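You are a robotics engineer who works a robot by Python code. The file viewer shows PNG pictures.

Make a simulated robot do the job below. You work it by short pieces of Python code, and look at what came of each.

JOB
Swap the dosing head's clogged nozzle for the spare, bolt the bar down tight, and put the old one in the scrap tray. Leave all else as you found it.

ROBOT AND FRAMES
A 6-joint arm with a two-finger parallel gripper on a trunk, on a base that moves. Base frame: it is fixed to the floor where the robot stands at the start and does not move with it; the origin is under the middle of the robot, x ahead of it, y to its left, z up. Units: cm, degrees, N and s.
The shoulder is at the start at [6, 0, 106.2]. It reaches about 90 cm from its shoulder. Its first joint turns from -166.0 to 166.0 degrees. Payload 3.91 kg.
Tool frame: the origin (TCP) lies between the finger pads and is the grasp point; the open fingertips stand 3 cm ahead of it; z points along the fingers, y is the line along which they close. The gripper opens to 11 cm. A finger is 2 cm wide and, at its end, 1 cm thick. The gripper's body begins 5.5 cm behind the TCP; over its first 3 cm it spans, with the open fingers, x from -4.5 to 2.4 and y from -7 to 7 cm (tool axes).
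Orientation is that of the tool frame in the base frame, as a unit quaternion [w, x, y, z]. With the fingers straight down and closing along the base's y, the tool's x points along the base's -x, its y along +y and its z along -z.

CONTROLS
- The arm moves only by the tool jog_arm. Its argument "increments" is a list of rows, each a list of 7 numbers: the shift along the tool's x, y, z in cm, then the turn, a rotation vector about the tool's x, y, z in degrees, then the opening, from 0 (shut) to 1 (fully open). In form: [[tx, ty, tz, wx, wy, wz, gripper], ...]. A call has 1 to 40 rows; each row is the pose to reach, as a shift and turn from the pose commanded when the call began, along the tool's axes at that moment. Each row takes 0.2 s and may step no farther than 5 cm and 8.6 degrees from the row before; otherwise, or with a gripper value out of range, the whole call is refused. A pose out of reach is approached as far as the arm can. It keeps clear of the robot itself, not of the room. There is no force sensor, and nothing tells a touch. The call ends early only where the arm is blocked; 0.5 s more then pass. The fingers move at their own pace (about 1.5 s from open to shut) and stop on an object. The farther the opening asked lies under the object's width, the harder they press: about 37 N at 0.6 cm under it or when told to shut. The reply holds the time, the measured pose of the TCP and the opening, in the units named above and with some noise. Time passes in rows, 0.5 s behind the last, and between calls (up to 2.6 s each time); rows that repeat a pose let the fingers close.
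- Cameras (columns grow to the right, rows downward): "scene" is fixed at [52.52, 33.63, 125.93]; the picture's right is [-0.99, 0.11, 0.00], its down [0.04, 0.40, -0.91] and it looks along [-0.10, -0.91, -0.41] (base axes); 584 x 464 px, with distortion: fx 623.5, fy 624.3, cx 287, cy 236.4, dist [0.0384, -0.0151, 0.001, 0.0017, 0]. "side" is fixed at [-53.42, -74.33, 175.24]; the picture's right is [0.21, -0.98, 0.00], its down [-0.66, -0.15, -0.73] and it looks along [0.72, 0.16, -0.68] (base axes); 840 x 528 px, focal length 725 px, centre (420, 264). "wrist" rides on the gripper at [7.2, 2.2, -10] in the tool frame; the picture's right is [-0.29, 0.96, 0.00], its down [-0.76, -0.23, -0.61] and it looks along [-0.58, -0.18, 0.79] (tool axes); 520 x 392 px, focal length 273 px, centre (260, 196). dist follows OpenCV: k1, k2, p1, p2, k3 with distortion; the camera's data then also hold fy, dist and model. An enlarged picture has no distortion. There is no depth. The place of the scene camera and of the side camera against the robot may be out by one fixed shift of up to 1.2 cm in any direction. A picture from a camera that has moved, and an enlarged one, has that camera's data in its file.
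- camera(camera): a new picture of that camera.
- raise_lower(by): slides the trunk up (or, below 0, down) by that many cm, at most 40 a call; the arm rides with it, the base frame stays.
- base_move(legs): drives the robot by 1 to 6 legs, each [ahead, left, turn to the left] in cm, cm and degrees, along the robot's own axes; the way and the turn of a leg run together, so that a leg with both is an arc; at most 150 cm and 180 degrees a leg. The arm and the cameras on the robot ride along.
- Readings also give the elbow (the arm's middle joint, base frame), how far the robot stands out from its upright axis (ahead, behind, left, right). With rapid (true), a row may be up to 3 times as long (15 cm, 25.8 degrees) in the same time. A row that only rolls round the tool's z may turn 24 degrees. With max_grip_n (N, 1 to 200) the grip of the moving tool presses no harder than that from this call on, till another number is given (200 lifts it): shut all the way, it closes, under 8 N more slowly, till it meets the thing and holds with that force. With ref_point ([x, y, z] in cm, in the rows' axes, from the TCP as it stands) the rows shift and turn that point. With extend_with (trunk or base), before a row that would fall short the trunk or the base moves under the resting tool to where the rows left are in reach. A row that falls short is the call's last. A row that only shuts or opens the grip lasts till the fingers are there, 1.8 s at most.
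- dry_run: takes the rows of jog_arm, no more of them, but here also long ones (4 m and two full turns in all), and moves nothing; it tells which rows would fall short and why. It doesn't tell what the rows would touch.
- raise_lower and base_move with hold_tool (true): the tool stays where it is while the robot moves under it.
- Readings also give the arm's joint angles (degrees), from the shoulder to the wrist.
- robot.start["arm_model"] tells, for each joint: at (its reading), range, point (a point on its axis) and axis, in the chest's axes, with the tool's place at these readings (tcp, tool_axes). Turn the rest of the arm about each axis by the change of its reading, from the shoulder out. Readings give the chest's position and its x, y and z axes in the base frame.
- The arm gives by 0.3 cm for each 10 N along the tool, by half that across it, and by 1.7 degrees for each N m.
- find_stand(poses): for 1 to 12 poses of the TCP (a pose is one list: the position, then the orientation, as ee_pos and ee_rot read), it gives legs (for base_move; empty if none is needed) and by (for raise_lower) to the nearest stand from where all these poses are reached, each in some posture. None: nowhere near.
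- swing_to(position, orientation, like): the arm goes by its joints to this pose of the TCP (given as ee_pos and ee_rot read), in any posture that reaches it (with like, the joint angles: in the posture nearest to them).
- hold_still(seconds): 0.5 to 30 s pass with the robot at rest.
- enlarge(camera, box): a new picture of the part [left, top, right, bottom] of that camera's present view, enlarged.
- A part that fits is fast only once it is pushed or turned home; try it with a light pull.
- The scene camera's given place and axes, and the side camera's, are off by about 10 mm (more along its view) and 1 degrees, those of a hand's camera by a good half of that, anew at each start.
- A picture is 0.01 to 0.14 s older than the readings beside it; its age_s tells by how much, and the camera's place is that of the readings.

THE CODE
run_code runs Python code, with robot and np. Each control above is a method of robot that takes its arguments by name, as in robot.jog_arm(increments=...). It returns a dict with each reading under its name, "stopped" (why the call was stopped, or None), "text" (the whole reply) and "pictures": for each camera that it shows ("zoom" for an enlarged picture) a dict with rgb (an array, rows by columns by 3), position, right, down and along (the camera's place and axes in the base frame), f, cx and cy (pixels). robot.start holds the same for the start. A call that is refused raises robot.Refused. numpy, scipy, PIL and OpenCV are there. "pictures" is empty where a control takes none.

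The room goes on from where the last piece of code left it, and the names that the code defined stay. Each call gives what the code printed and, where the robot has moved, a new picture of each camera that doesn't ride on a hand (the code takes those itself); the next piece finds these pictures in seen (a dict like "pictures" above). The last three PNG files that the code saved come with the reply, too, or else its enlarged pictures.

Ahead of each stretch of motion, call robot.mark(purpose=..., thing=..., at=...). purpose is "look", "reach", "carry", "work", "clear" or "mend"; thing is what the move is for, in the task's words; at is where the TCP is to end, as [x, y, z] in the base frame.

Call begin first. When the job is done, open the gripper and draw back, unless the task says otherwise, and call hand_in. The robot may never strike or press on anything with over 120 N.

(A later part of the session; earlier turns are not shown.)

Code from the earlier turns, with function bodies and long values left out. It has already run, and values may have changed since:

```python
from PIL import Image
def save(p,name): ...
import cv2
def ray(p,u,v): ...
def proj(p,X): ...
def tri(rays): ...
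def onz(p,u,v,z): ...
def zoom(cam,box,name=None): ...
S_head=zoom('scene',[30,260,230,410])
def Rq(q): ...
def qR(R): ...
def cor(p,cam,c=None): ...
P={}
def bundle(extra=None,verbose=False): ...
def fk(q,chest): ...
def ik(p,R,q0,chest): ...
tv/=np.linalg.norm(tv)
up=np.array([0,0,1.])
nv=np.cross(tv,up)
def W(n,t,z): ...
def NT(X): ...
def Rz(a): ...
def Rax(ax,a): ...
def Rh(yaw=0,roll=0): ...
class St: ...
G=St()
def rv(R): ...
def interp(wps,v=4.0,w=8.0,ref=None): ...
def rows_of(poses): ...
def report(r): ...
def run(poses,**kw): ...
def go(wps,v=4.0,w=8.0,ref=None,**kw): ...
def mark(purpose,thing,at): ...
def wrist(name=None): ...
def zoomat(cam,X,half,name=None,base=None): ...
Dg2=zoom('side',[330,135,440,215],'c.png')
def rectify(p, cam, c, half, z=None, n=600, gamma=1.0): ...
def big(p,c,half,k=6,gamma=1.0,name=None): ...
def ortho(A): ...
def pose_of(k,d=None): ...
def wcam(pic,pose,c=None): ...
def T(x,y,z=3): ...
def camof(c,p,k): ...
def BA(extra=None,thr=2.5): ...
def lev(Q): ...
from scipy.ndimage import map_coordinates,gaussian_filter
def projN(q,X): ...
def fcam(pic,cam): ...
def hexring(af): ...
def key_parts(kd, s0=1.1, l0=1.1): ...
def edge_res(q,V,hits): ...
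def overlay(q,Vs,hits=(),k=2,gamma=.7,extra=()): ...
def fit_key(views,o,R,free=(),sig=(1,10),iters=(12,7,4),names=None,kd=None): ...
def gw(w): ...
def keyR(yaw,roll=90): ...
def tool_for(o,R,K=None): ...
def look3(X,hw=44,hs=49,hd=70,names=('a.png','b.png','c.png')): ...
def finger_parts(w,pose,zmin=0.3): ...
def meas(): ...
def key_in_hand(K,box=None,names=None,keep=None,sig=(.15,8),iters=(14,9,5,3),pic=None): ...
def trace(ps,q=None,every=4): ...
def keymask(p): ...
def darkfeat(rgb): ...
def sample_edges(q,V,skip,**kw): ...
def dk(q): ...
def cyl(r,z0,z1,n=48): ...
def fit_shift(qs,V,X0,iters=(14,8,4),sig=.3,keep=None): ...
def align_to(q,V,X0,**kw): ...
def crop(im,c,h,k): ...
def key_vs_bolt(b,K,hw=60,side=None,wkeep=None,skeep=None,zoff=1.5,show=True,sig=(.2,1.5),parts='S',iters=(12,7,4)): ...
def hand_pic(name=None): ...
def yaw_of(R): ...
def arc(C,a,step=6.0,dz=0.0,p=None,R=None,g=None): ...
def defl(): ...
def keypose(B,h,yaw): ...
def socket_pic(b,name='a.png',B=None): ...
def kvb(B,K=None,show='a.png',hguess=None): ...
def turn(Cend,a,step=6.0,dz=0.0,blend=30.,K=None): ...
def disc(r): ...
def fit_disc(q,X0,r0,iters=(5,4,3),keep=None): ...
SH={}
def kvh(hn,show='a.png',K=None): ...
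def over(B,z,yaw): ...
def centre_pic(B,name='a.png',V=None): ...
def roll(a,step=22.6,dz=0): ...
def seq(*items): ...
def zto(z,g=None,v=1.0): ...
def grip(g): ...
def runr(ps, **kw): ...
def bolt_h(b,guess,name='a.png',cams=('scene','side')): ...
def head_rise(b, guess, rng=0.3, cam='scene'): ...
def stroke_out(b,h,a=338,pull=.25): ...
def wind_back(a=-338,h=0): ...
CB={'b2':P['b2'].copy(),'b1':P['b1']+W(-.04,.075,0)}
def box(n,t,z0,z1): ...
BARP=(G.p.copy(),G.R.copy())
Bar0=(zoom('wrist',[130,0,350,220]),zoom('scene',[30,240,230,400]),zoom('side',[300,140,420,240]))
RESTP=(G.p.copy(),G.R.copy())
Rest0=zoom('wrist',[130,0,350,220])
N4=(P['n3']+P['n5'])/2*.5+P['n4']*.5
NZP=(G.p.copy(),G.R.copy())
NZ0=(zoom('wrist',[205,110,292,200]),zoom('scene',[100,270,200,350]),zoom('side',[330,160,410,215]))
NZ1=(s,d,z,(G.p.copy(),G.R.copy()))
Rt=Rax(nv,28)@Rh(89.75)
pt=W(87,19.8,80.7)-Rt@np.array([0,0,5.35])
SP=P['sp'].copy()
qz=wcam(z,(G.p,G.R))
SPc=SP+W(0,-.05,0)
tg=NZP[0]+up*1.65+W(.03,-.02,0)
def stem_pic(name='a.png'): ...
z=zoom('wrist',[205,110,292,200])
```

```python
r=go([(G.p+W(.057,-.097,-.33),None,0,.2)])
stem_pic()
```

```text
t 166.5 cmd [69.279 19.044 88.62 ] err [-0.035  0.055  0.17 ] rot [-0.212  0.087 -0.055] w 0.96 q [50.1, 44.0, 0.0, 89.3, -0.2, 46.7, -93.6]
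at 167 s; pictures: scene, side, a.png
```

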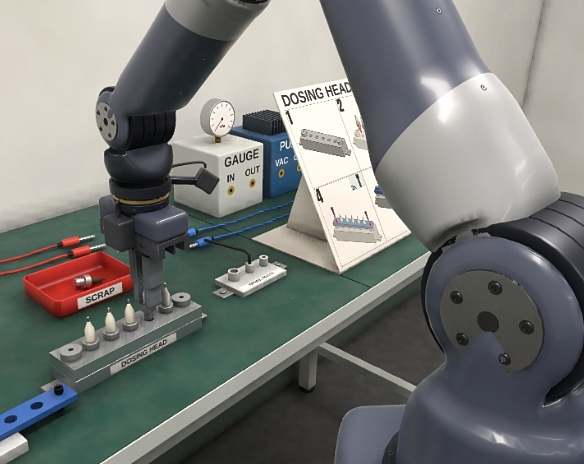

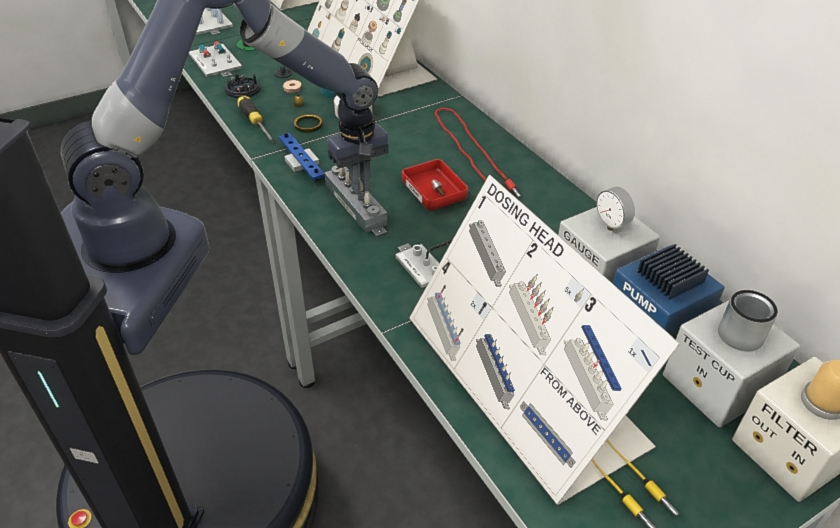

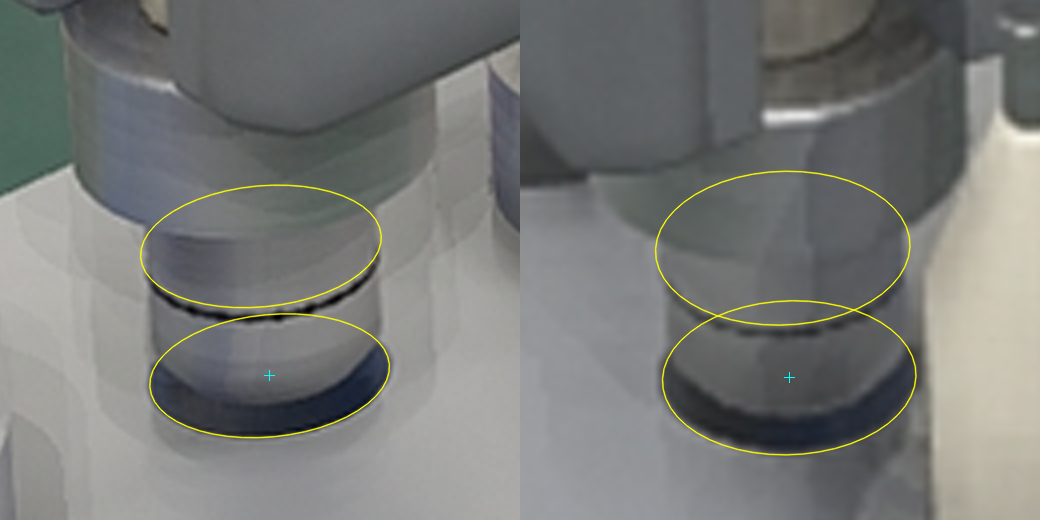

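```python
mark('work','spare nozzle',np.r_[G.p[:2],87.1])
r=go([(G.p-up*.5,None,0,.17)]);print(*defl())
stem_pic('b.png')
e=G.r['ee_pos'][2]-G.p[2]
if e<.3:
    r=go([(np.r_[G.p[:2],87.25],None,0,.25)]);print(*defl())
s=zoom('scene',[100,270,200,350]);z=zoom('wrist',[205,110,292,200])
Image.fromarray(np.hstack([NZ0[1]['rgb'],s['rgb']])).save('a.png');Image.fromarray(np.hstack([NZ0[0]['rgb'],z['rgb']])).save('c.png')
```

```text
t 167.3 cmd [69.279 19.044 88.12 ] err [-0.071  0.047  0.22 ] rot [-0.149 -0.063 -0.055] w 0.96 q [50.1, 44.5, 0.0, 89.5, -0.2, 46.0, -93.6] 
[ 0.28 -0.29  0.15 -0.23  0.13  0.2 ] [-0.166 -0.001 -0.321]
t 168.4 cmd [69.279 19.044 87.25 ] err [-0.175 -0.046  0.21 ] rot [-0.255 -0.019 -0.055] w 0.96 q [50.1, 45.7, 0.0, 89.5, -0.2, 44.8, -93.6] 
[ 0.28 -0.14  0.07 -0.23  0.06  0.2 ] [-0.163 -0.001 -0.318]
at 168 s; pictures: scene, side, b.png, a.png, c.png
```

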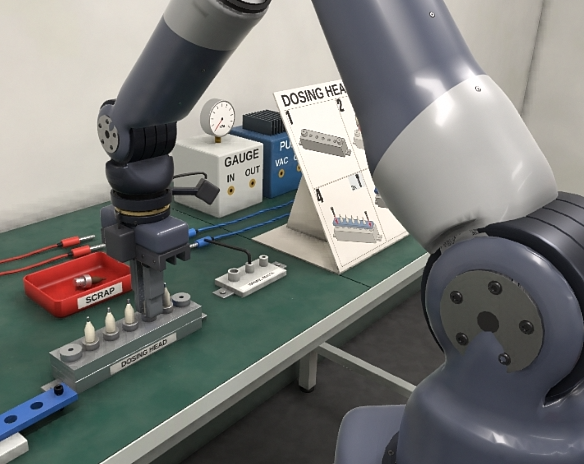

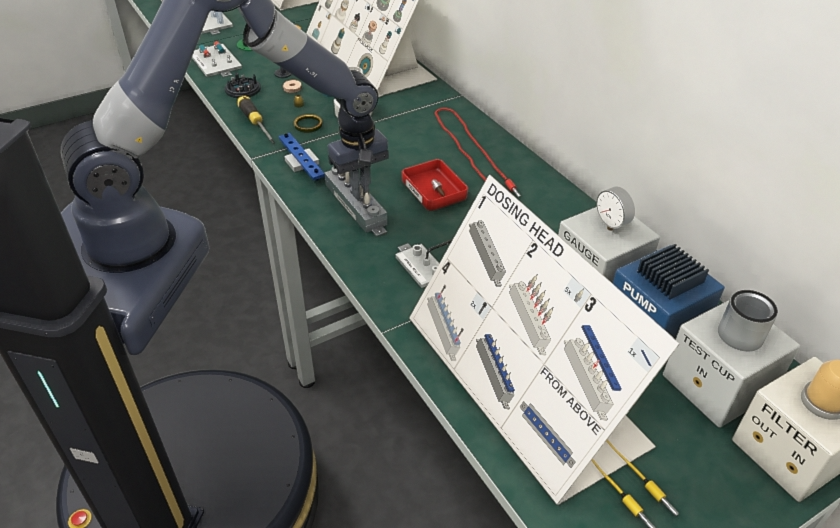

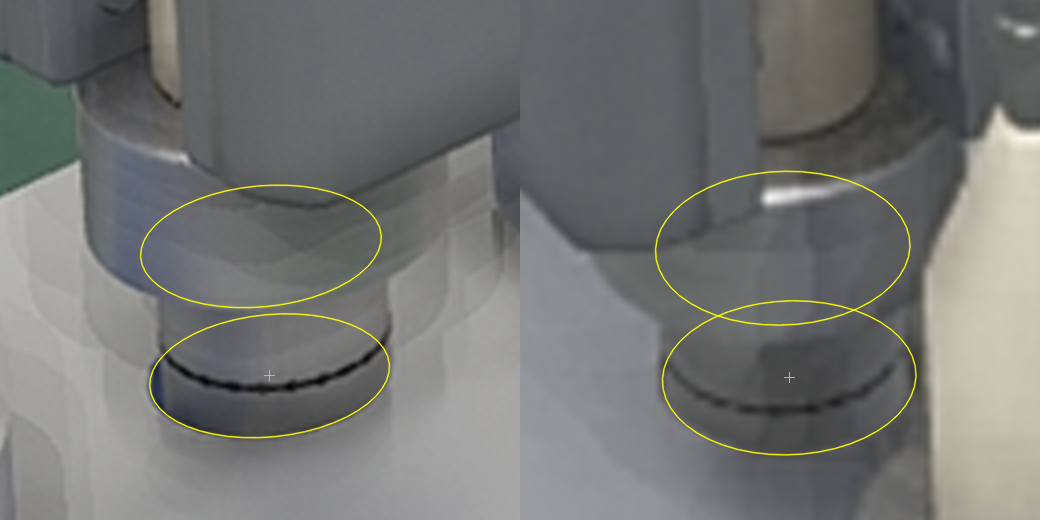

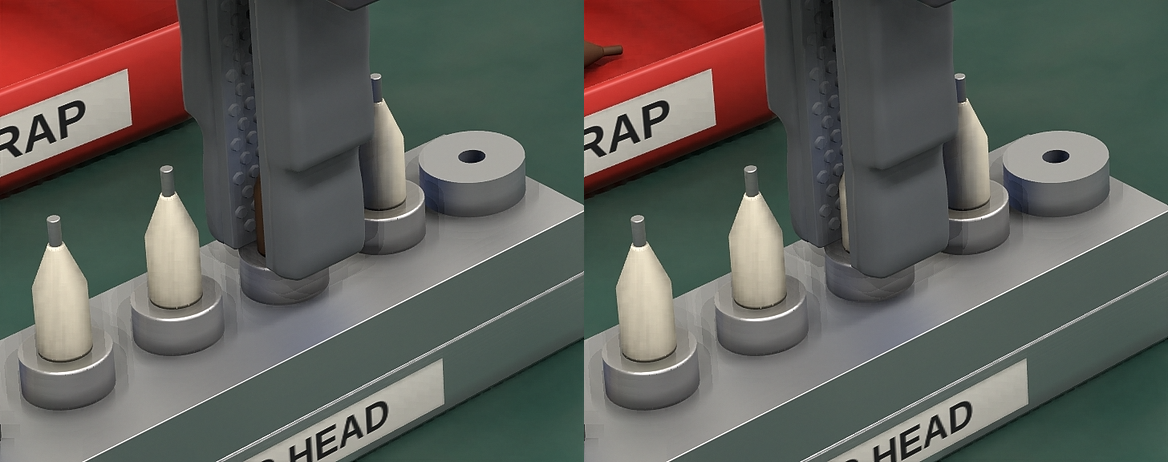

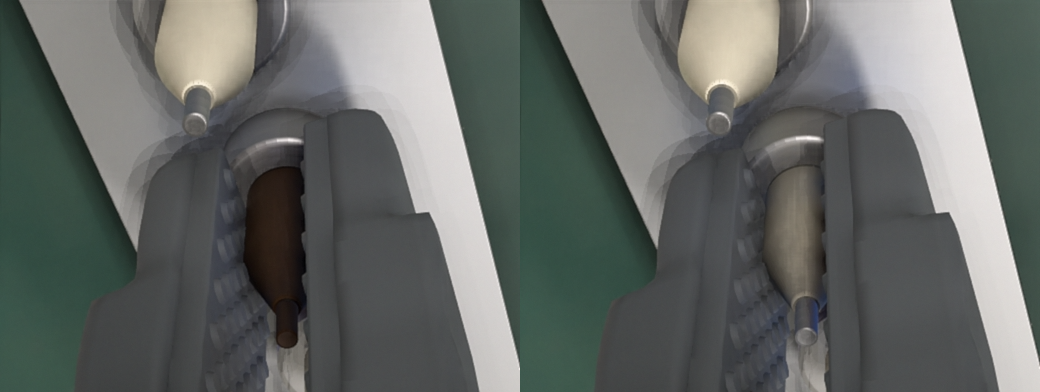

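```python
r=go([(G.p-up*.4,None,0,.2)]);print(*defl())
mark('clear','spare nozzle',np.r_[G.p[:2],91.5])
r=go([(G.p+up*.25,None,0,.3),(None,None,gw(1.9)),(np.r_[G.p[:2],91.3],None,gw(2.4),1.6)])
s=zoom('scene',[100,270,200,350],'a.png')
Sref=S_head;s2=zoom('scene',[30,260,230,410])
Image.fromarray(np.hstack([big(Sref,(341,125),45,6),big(s2,(341,125),45,6)])).save('b.png')
```

```text
t 169.0 cmd [69.279 19.044 86.85 ] err [-0.14  -0.039  0.59 ] rot [-0.212  0.087 -0.055] w 0.96 q [50.0, 45.9, 0.0, 89.3, -0.3, 44.9, -93.4] 
[ 0.18 -0.44 -0.16 -0.33  0.68  0.4 ] [-0.226  0.103 -0.347]
t 171.7 cmd [69.279 19.044 91.3  ] err [-0.112 -0.052 -0.04 ] rot [-0.212  0.087 -0.055] w 2.42 q [50.1, 41.0, 0.0, 88.7, -0.2, 50.3, -93.7]
at 172 s; pictures: scene, side, a.png, b.png
```

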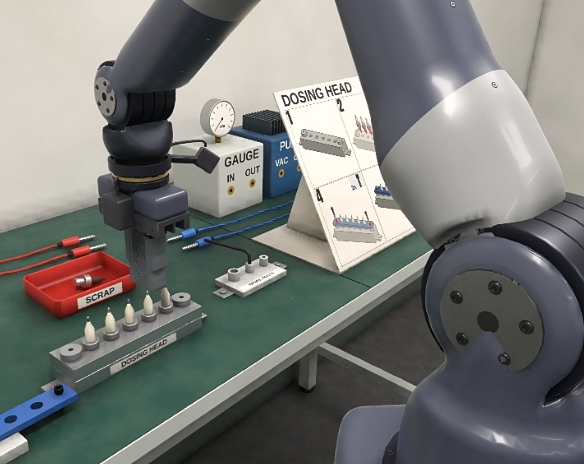

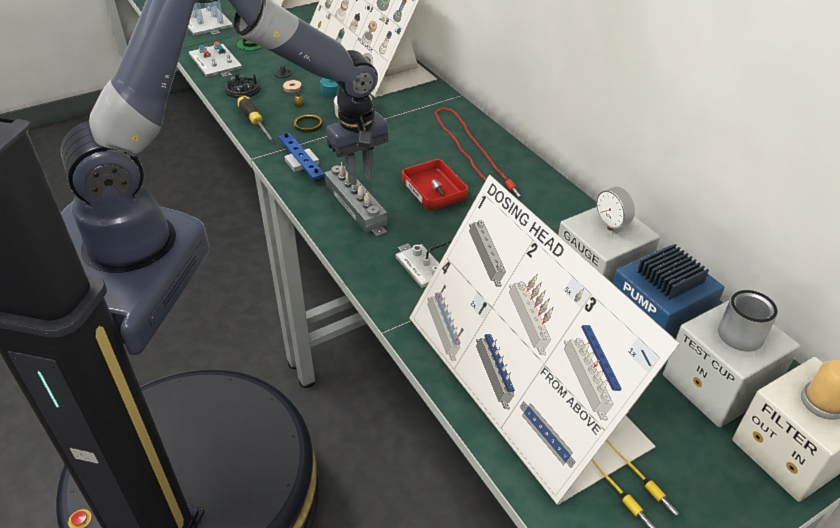

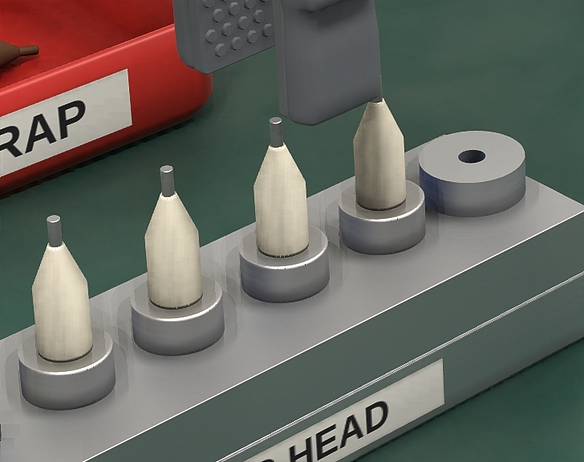

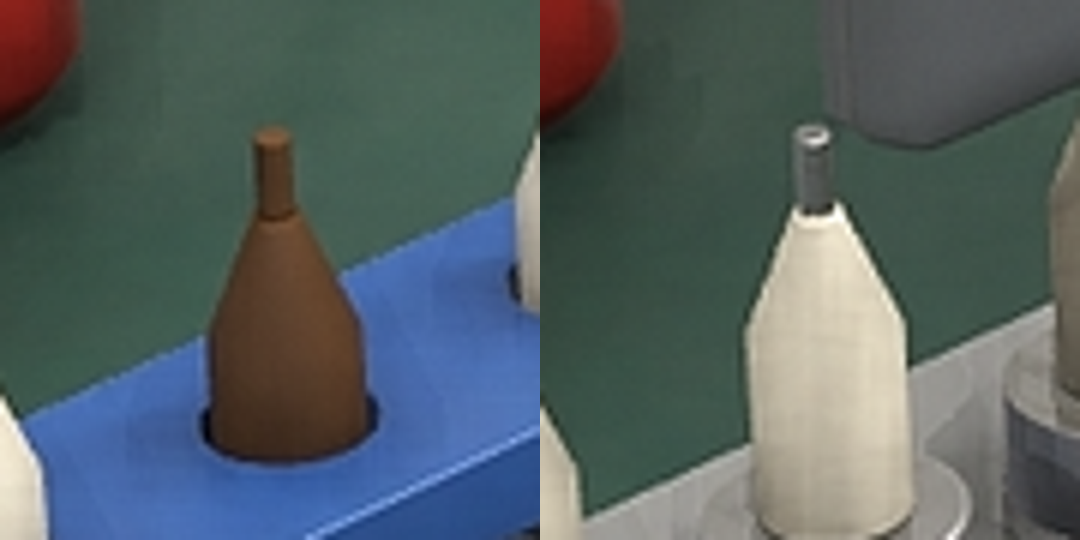

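```python
def tip_edge(p,uv):
    g=gaussian_filter(p['rgb'][...,0].astype(float),.6);u,v=uv
    ys=np.arange(v-7,v+3,.1);pr=np.mean([map_coordinates(g,[ys,np.full_like(ys,u+o)],order=3) for o in(-1,0,1)],0)
    lo=pr[:15].mean();hi=pr.max();i=np.argmax(pr>(lo+hi)/2);return ys[i]
Dn=zoom('side',[330,135,440,215]);Sn=zoom('scene',[100,270,200,350])
Image.fromarray(np.hstack([big(Dg2,(277,360),55,5),big(Dn,(277,360),55,5)])).save('a.png')
Image.fromarray(np.hstack([big(NZ0[1],(285,280),55,5),big(Sn,(285,280),55,5)])).save('b.png')
for nm,uv in[('n3',(287,126)),('n4',(341,102)),('n2',(229,151)),('n1',(169,178))]: print(nm,tip_edge(S_head,uv),tip_edge(s2,uv))
for nm,uv in[('n4',(255.5,317.5)),('n5',(298,365))]: print(nm,tip_edge(Dg2,uv),tip_edge(Dn,uv))
qs=fcam(Sn,'scene')
for k,X in[('n2',P['n2']),('n3',P['n3']),('n4',N4),('n5',P['n5'])]:
    u=qs['position']-X;u[2]=0;u/=np.linalg.norm(u);s_=np.cross(up,u);a=np.radians(np.linspace(-15,15,15));ring=.94*(np.cos(a)[:,None]*u+np.sin(a)[:,None]*s_)
    g=gaussian_filter(Sn['rgb'].astype(float).mean(2),.6);zs=np.arange(83.9,84.5,.005)
    v=[map_coordinates(g,projN(qs,np.r_[X[:2],z]+ring)[:,::-1].T,order=1).mean() for z in zs];print(k,'collar rim',zs[np.argmax(v)])
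```

```text
n3 124.69999999999968 124.89999999999966
n4 100.89999999999966 100.89999999999966
n2 149.99999999999966 150.19999999999965
n1 176.59999999999968 176.69999999999968
n4 313.40000000000066 314.4000000000009
n5 361.5000000000008 361.0000000000007
n2 collar rim 84.26499999999967
n3 collar rim 84.26499999999967
n4 collar rim 84.29499999999965
n5 collar rim 84.26499999999967
at 172 s; pictures: a.png, b.png
```

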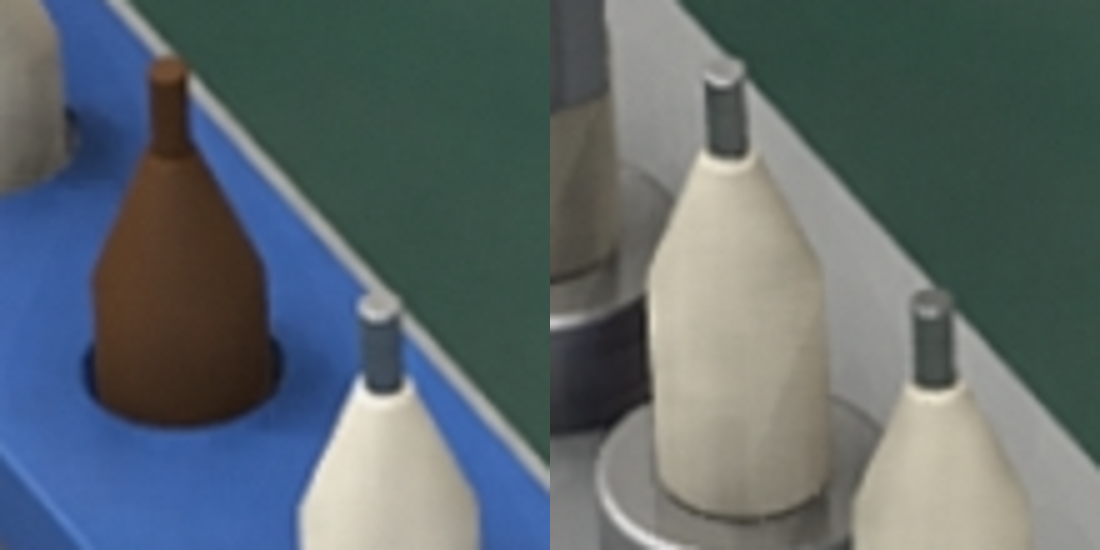

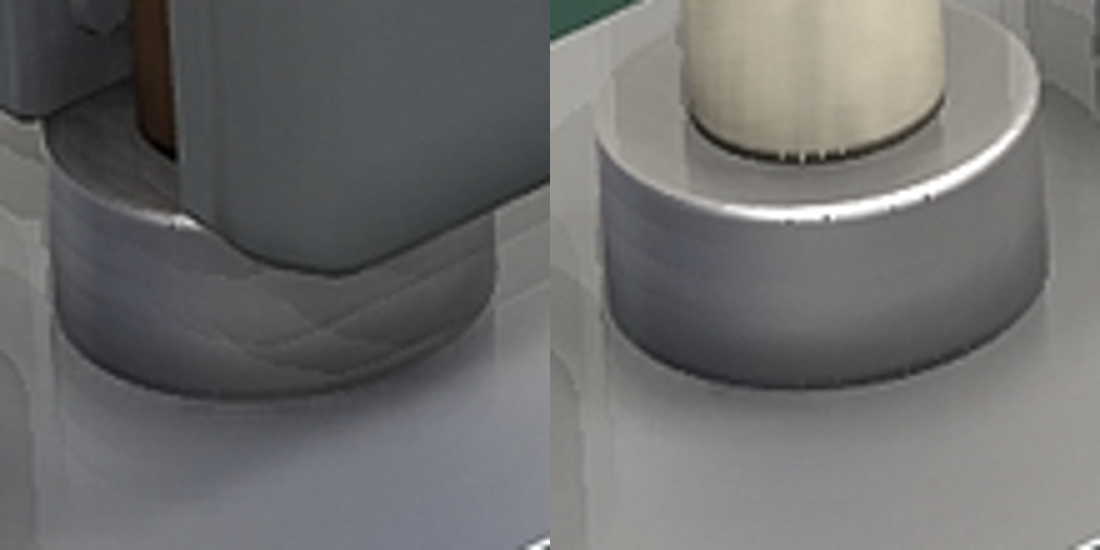

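```python
mark('reach','bar',RESTP[0])
r=go([(W(66.8,36,91.3),None,gw(3.35),4),(RESTP[0]+up*4,None,gw(3.35),3),(RESTP[0]+up*1.2,None,gw(3.35),1.5),(RESTP[0],None,gw(3.35),.6)])
z=zoom('wrist',[130,0,350,220])
Image.fromarray(np.hstack([Rest0['rgb'],z['rgb']])).save('a.png')
```

```text
t 174.6 cmd [65.95 42.   84.36] err [-0.062  0.255  0.06 ] rot [ 0.193  0.169 -0.161] w 3.37 q [20.9, 50.3, 0.0, 87.4, 0.2, 42.3, -64.6]
at 175 s; pictures: scene, side, a.png
```

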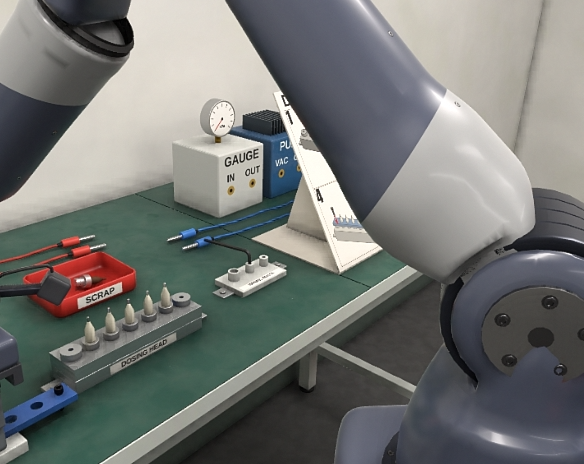

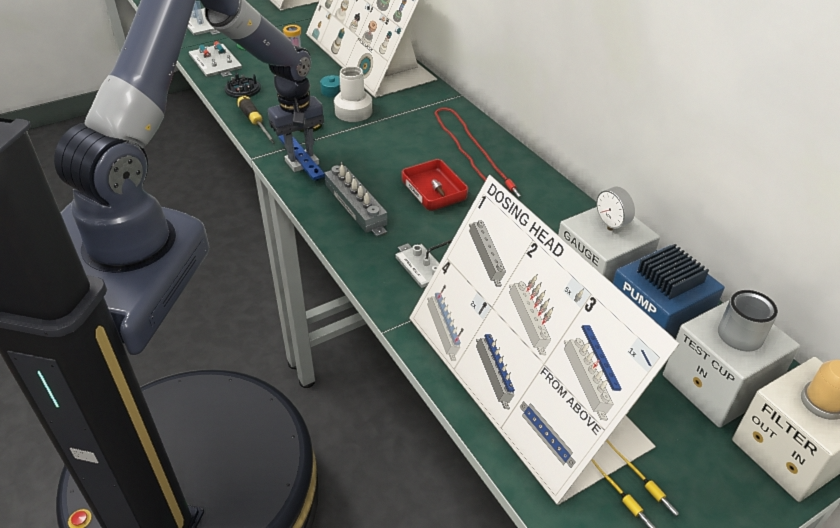

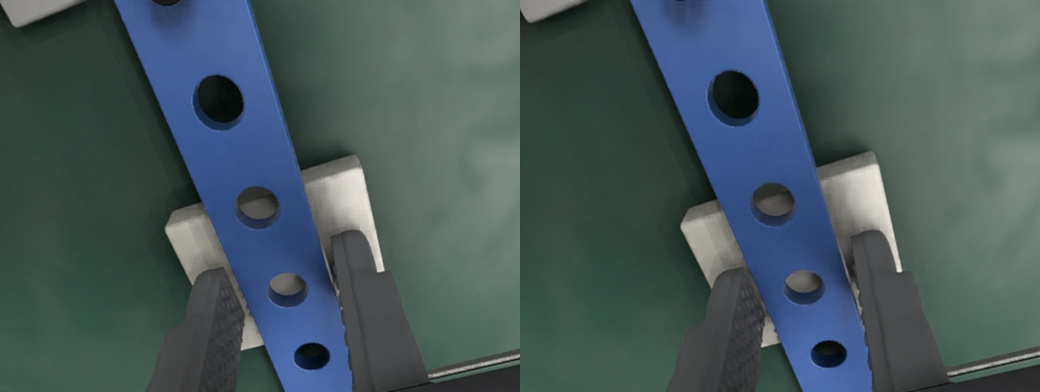

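```python
r=go([(G.p+W(.07,-.08,0),None,gw(3.35)),(None,None,0)])
mark('carry','bar',BARP[0])
B0=BARP[0]+W(-.03,.03,0)
r=go([(G.p+up*1.5,None,0,.75),(W(65.95,41.5,89),None,0,2),(W(65.95,38,91.7),None,0,3),(W(66.3,23.5,92),None,0,3.6),(B0+up*4.5,None,0,1.8),(B0+up*2.2,None,0,.8)])
P['t1']=np.r_[P['b1'][:2],84.36];P['t2']=np.r_[P['b2'][:2],84.36]
def bar_pic(name='a.png',zc=.7):
    rows=[]
    for b,t in(('b1','t1'),('b2','t2')):
        ims=[]
        for cam,h in(('scene',49),('side',70)):
            q=fcam(zoomat(cam,P[t]+up*1.5,h),cam);q['position']=q['position']-SH[b,cam]
            k=int(round(130/(q['f']/np.linalg.norm(P[t]-q['position']))))
            ims.append(crop(overlay(q,[disc(.31)+P[t],disc(.31)+P[t]+up*1.0],k=k,gamma=.6,extra=[P[t]]),projN(q,P[t]+up*1.4)[0],260,k))
        rows.append(np.hstack(ims))
    Image.fromarray(np.vstack(rows)).save(name)
bar_pic();z=zoom('wrist',[130,0,350,220]);Image.fromarray(np.hstack([Bar0[0]['rgb'],z['rgb']])).save('b.png')
```

```text
t 175.3 cmd [66.02 41.92 84.36] err [-0.087  0.152  0.01 ] rot [ 0.149  0.063 -0.161] w 2.76 q [21.1, 50.3, 0.0, 87.4, 0.1, 42.3, -64.7] 
t 178.9 cmd [69.279 21.931 89.5  ] err [-0.082 -0.011 -0.02 ] rot [ 0.193  0.169 -0.161] w 2.76 q [46.6, 43.0, 0.0, 89.5, 0.1, 47.7, -90.2]
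at 179 s; pictures: scene, side, a.png, b.png
```

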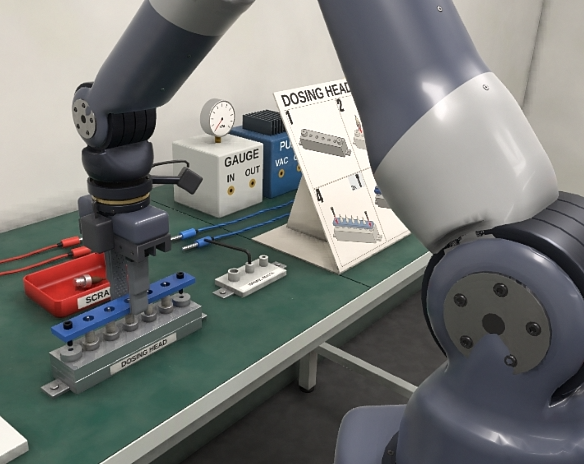

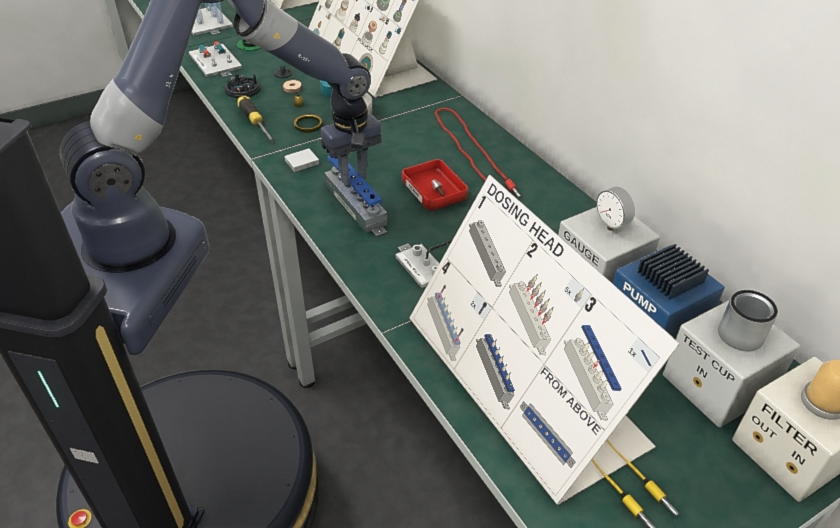

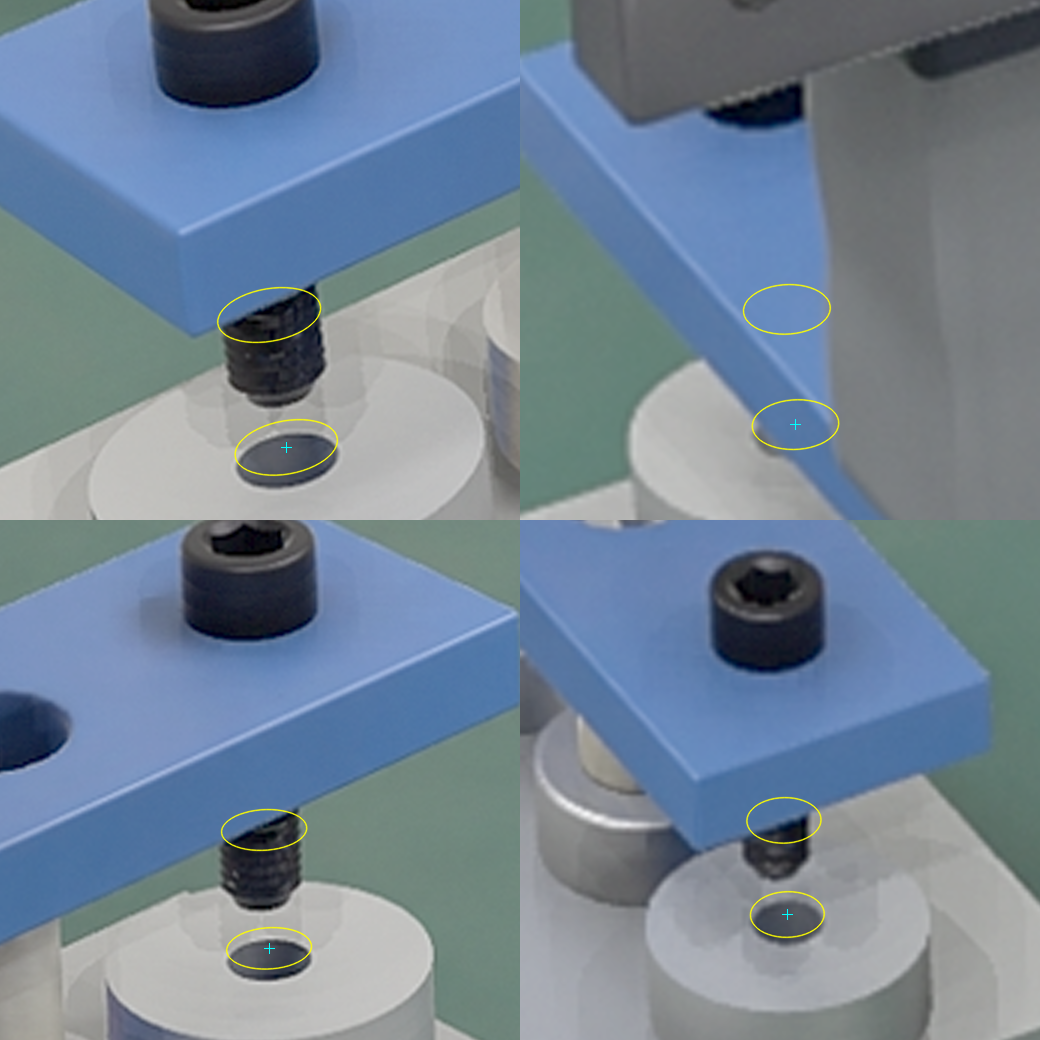

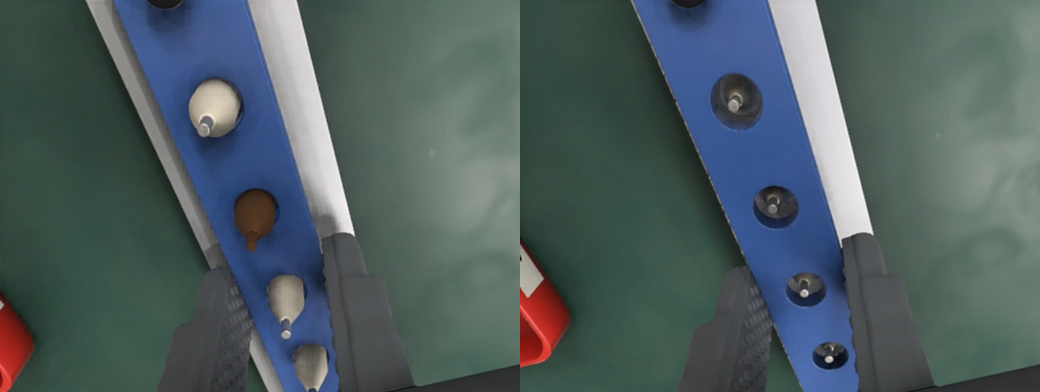

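```python
P['t1'][2]=P['t2'][2]=84.28
r=go([(G.p+W(.02,-.04,-.3),None,0,.3),(G.p+W(.02,-.04,-1.05),None,0,.25)]);print(*defl())
bar_pic()
```

```text
t 180.2 cmd [69.299 21.891 88.45 ] err [-0.03  -0.083  0.17 ] rot [ 0.193  0.169 -0.161] w 2.76 q [46.6, 44.1, 0.0, 89.6, 0.1, 46.3, -90.2] 
[ 0.37 -0.2   0.09  0.07  0.09  0.02] [ 0.05  -0.012 -0.429]
at 180 s; pictures: scene, side, a.png
```

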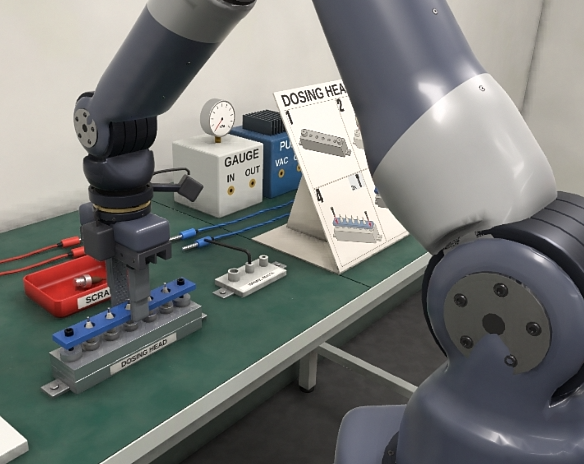

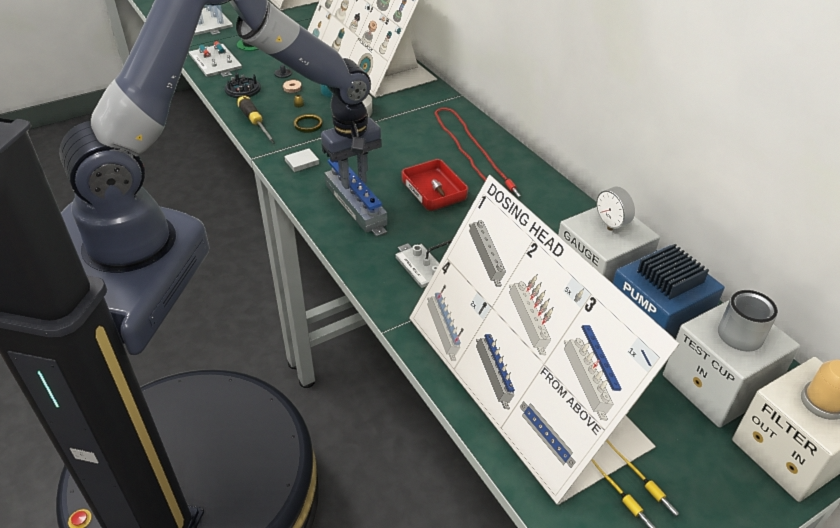

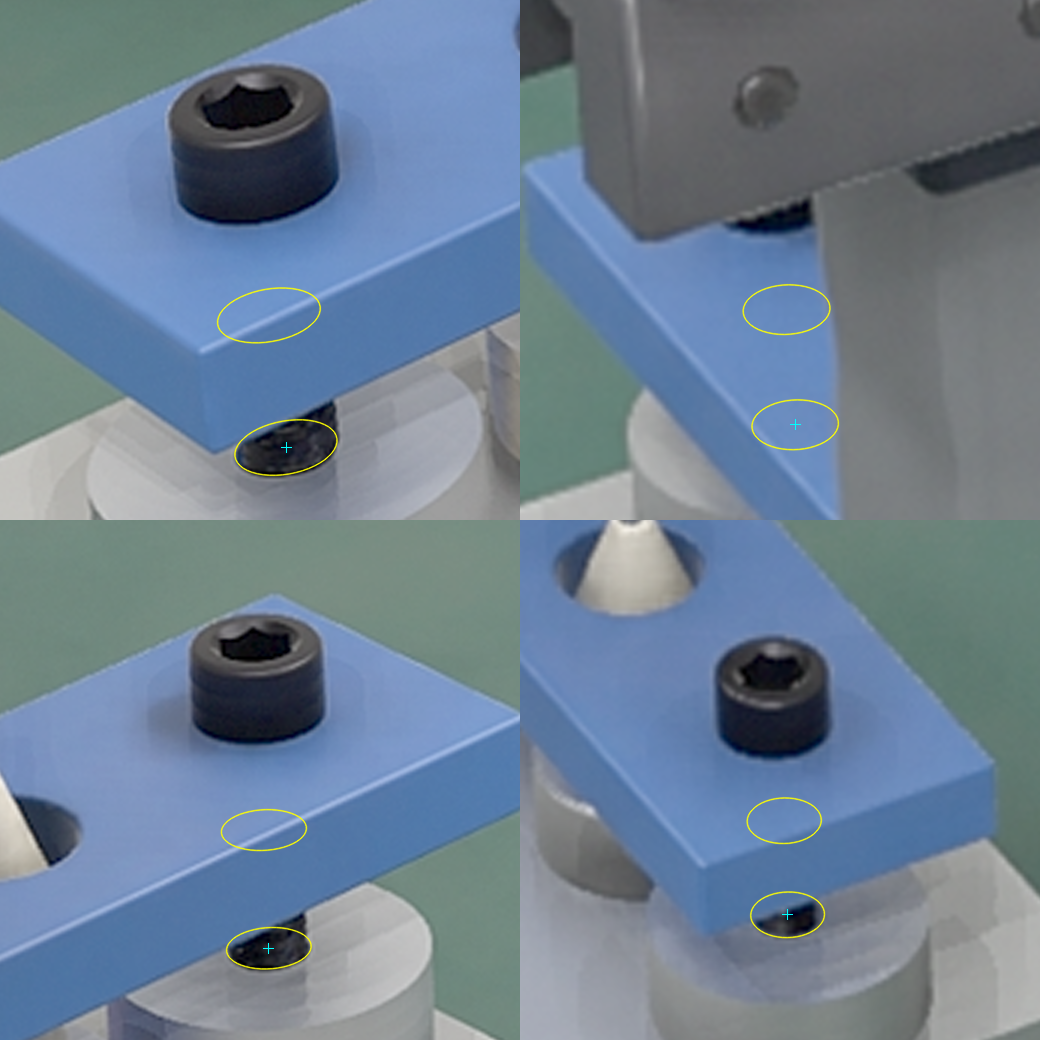

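```python
r=go([(np.r_[G.p[:2],87.2],None,0,.25)]);print(*defl())
mark('clear','bar',np.r_[G.p[:2],91.3])
r=go([(None,None,gw(3.35)),(np.r_[G.p[:2],91.2],None,gw(3.35),1.5)])
h1,i1=head_rise('b1',.4,.3);h2,i2=head_rise('b2',.4,.3);print(h1,h2)
Image.fromarray(np.hstack([i1,i2])).save('a.png')
s=zoom('scene',[30,260,230,410],'b.png')
```

```text
t 181.5 cmd [69.299 21.891 87.2  ] err [-0.059 -0.013  0.03 ] rot [ 0.149  0.063 -0.161] w 2.76 q [46.6, 45.7, 0.0, 89.5, 0.1, 44.8, -90.2] 
[ 0.37 -0.11 -0.13  0.07  0.23  0.02] [ 0.048 -0.012 -0.431]
t 183.0 cmd [69.299 21.891 91.2  ] err [-0.032  0.03   0.15 ] rot [ 0.149  0.063 -0.161] w 3.36 q [46.5, 40.9, 0.0, 89.2, 0.1, 49.9, -90.2] 
0.3880000000000003 0.43200000000000033
at 183 s; pictures: scene, side, a.png, b.png
```

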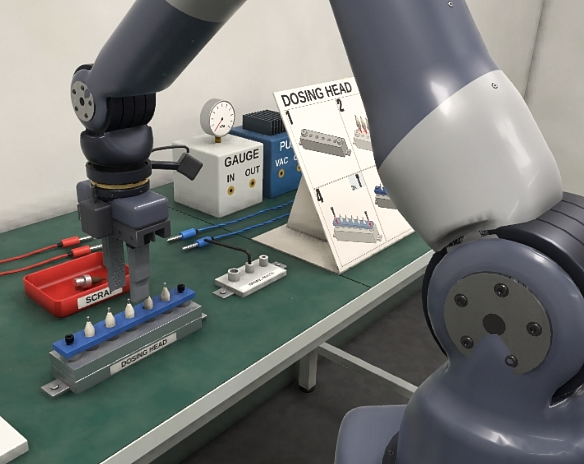

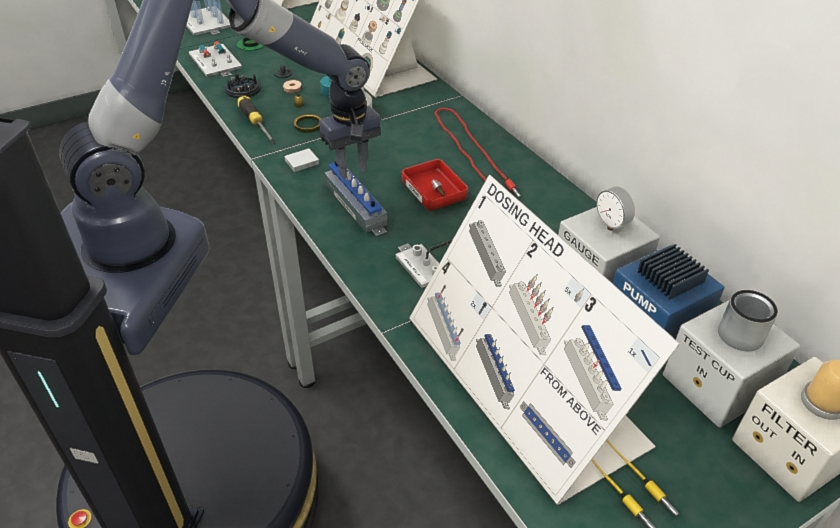

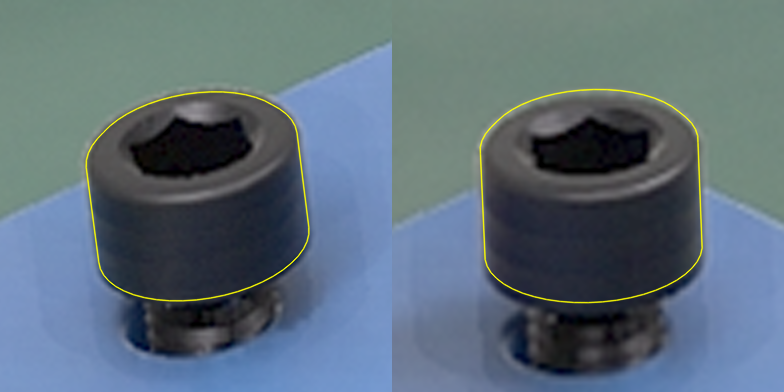

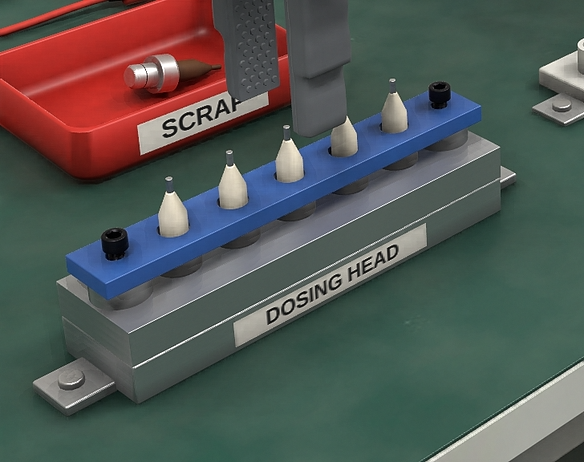

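```python
mark('reach','left bolt',over(CB['b1'],88.56,0)[0])
r=go([(*over(CB['b1']-tv*.3,91.2,172),gw(1.3)),(*over(CB['b1'],89.7,180),gw(1.3),1.5)],w=8.4)
z=centre_pic(P['b1']+up*.39,'a.png')
```

```text
t 185.9 cmd [69.306 30.141 89.7  ] err [ 0.04 -0.05  0.17] rot [-0.15   0.061 -0.106] w 1.28 q [36.2, 43.4, 0.0, 87.9, -0.3, 48.7, -169.9]
at 186 s; pictures: scene, side, a.png
```

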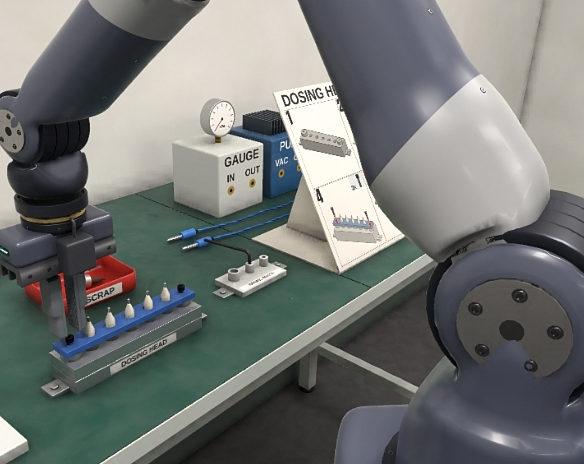

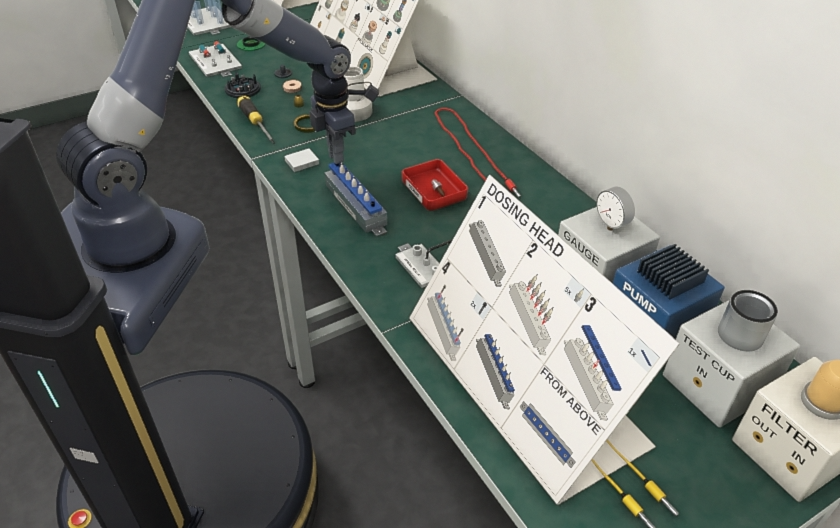

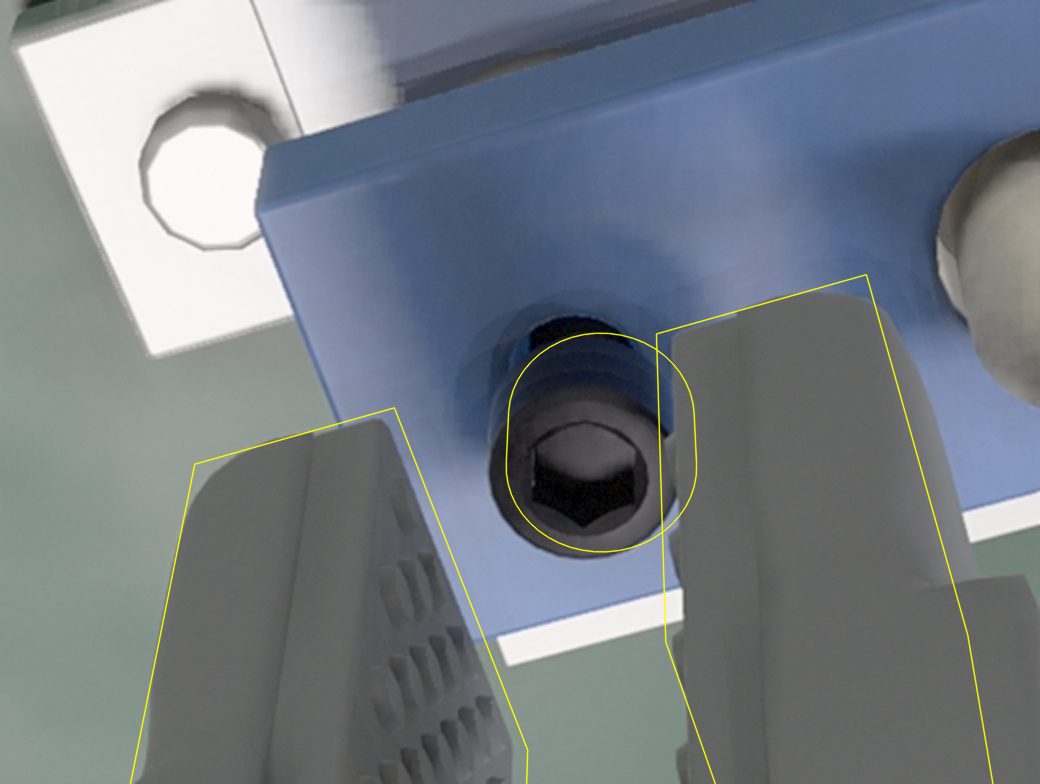

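```python
mark('work','left bolt',over(CB['b1'],88.4,0)[0])
h=.39
runr(seq(zto(88.17+h,v=.6),grip(0),zto(88.17+h-.14),roll(-338)));print(*defl())
za=centre_pic(P['b1']+up*.3,None)
runr(seq(grip(gw(1.28)),zto(89.5+h,v=1.5),roll(338,24)))
hh,im=head_rise('b1',.33,.15);print(hh)
Image.fromarray(np.hstack([im,(255*(za['rgb']/255.)**.6).astype('u1')])).save('a.png')
```

```text
t 190.7 cmd [69.306 30.141 88.42 ] err [-0.038 -0.059  0.02 ] rot [ 0.223 -0.126 -0.107] w 0.86 q [36.4, 44.9, 0.0, 88.2, 0.3, 46.8, 167.5] 
[ 0.48 -0.14  0.16  0.27 -0.12 -0.34] [ 0.209 -0.074 -0.315]
t 195.0 cmd [69.306 30.141 89.89 ] err [ 0.11  -0.049 -0.13 ] rot [ 0.045 -0.106  0.255] w 1.25 q [36.4, 43.3, 0.0, 87.8, 0.2, 48.7, -170.6] 
0.29200000000000015
at 195 s; pictures: scene, side, a.png
```

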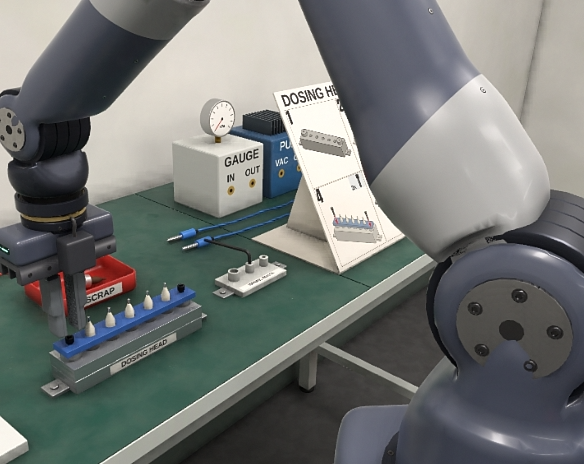

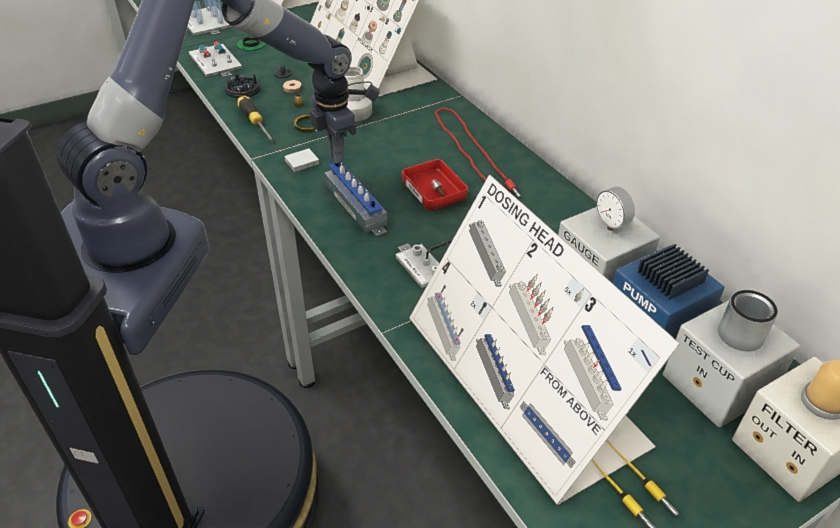

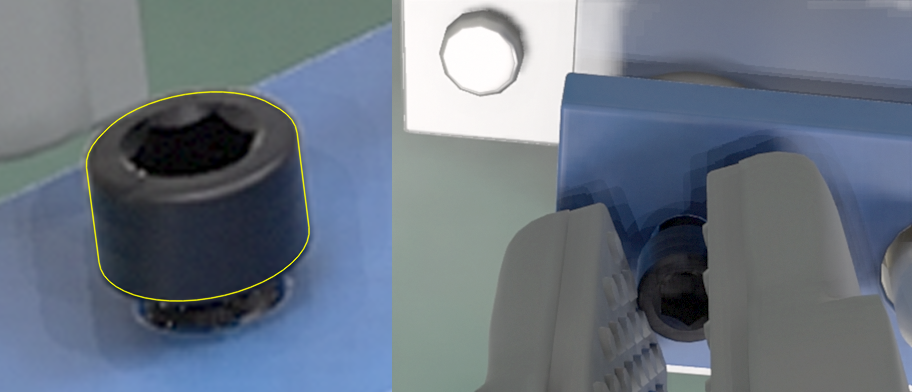

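```python
h=.30
runr(seq(zto(88.17+h,v=.8),grip(0),zto(88.17+h-.08),roll(-338)))
for i in range(2):
    h-=.094
    runr(seq(grip(gw(1.28)),zto(89.5+h,v=1.5),roll(338,24),zto(88.2+h,v=.8),grip(0),zto(88.2+h-.08),roll(-338)));print(*defl())
mark('clear','left bolt',over(CB['b1'],91.3,0)[0])
runr(seq(grip(gw(1.28)),zto(91.3,v=1.6)))
hh,im=head_rise('b1',.03,.12);print(hh)
sk=socket_pic('b1',None,P['b1']+up*hh)
Image.fromarray(np.hstack([im,cv2.resize(sk,(392,392))])).save('a.png')
```

```text
t 199.9 cmd [69.306 30.141 88.39 ] err [-0.053 -0.031  0.02 ] rot [ 0.064 -0.095 -0.331] w 0.84 q [36.3, 44.9, 0.0, 88.1, 0.1, 46.8, 167.9] 
t 208.3 cmd [69.306 30.141 88.326] err [-0.124  0.011  0.044] rot [ 0.095  0.064 -0.219] w 0.88 q [36.4, 45.1, 0.0, 88.1, 0.2, 46.8, 167.7] 
[ 0.48 -0.05  0.04  0.17  0.   -0.14] [ 0.12   0.013 -0.447]
t 216.5 cmd [69.306 30.141 88.232] err [-0.117  0.018  0.118] rot [ 0.064 -0.095 -0.331] w 0.74 q [36.3, 45.0, 0.0, 88.1, 0.0, 46.6, 168.0] 
[ 0.38 -0.26  0.03 -0.03 -0.08  0.16] [ 0.027 -0.307 -0.51 ]
t 217.5 cmd [69.306 30.141 91.3  ] err [-0.124 -0.003  0.09 ] rot [-0.095 -0.064  0.141] w 1.26 q [36.3, 41.5, 0.0, 87.6, 0.0, 50.8, 167.5] 
0.014000000000000085
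at 218 s; pictures: scene, side, a.png
```

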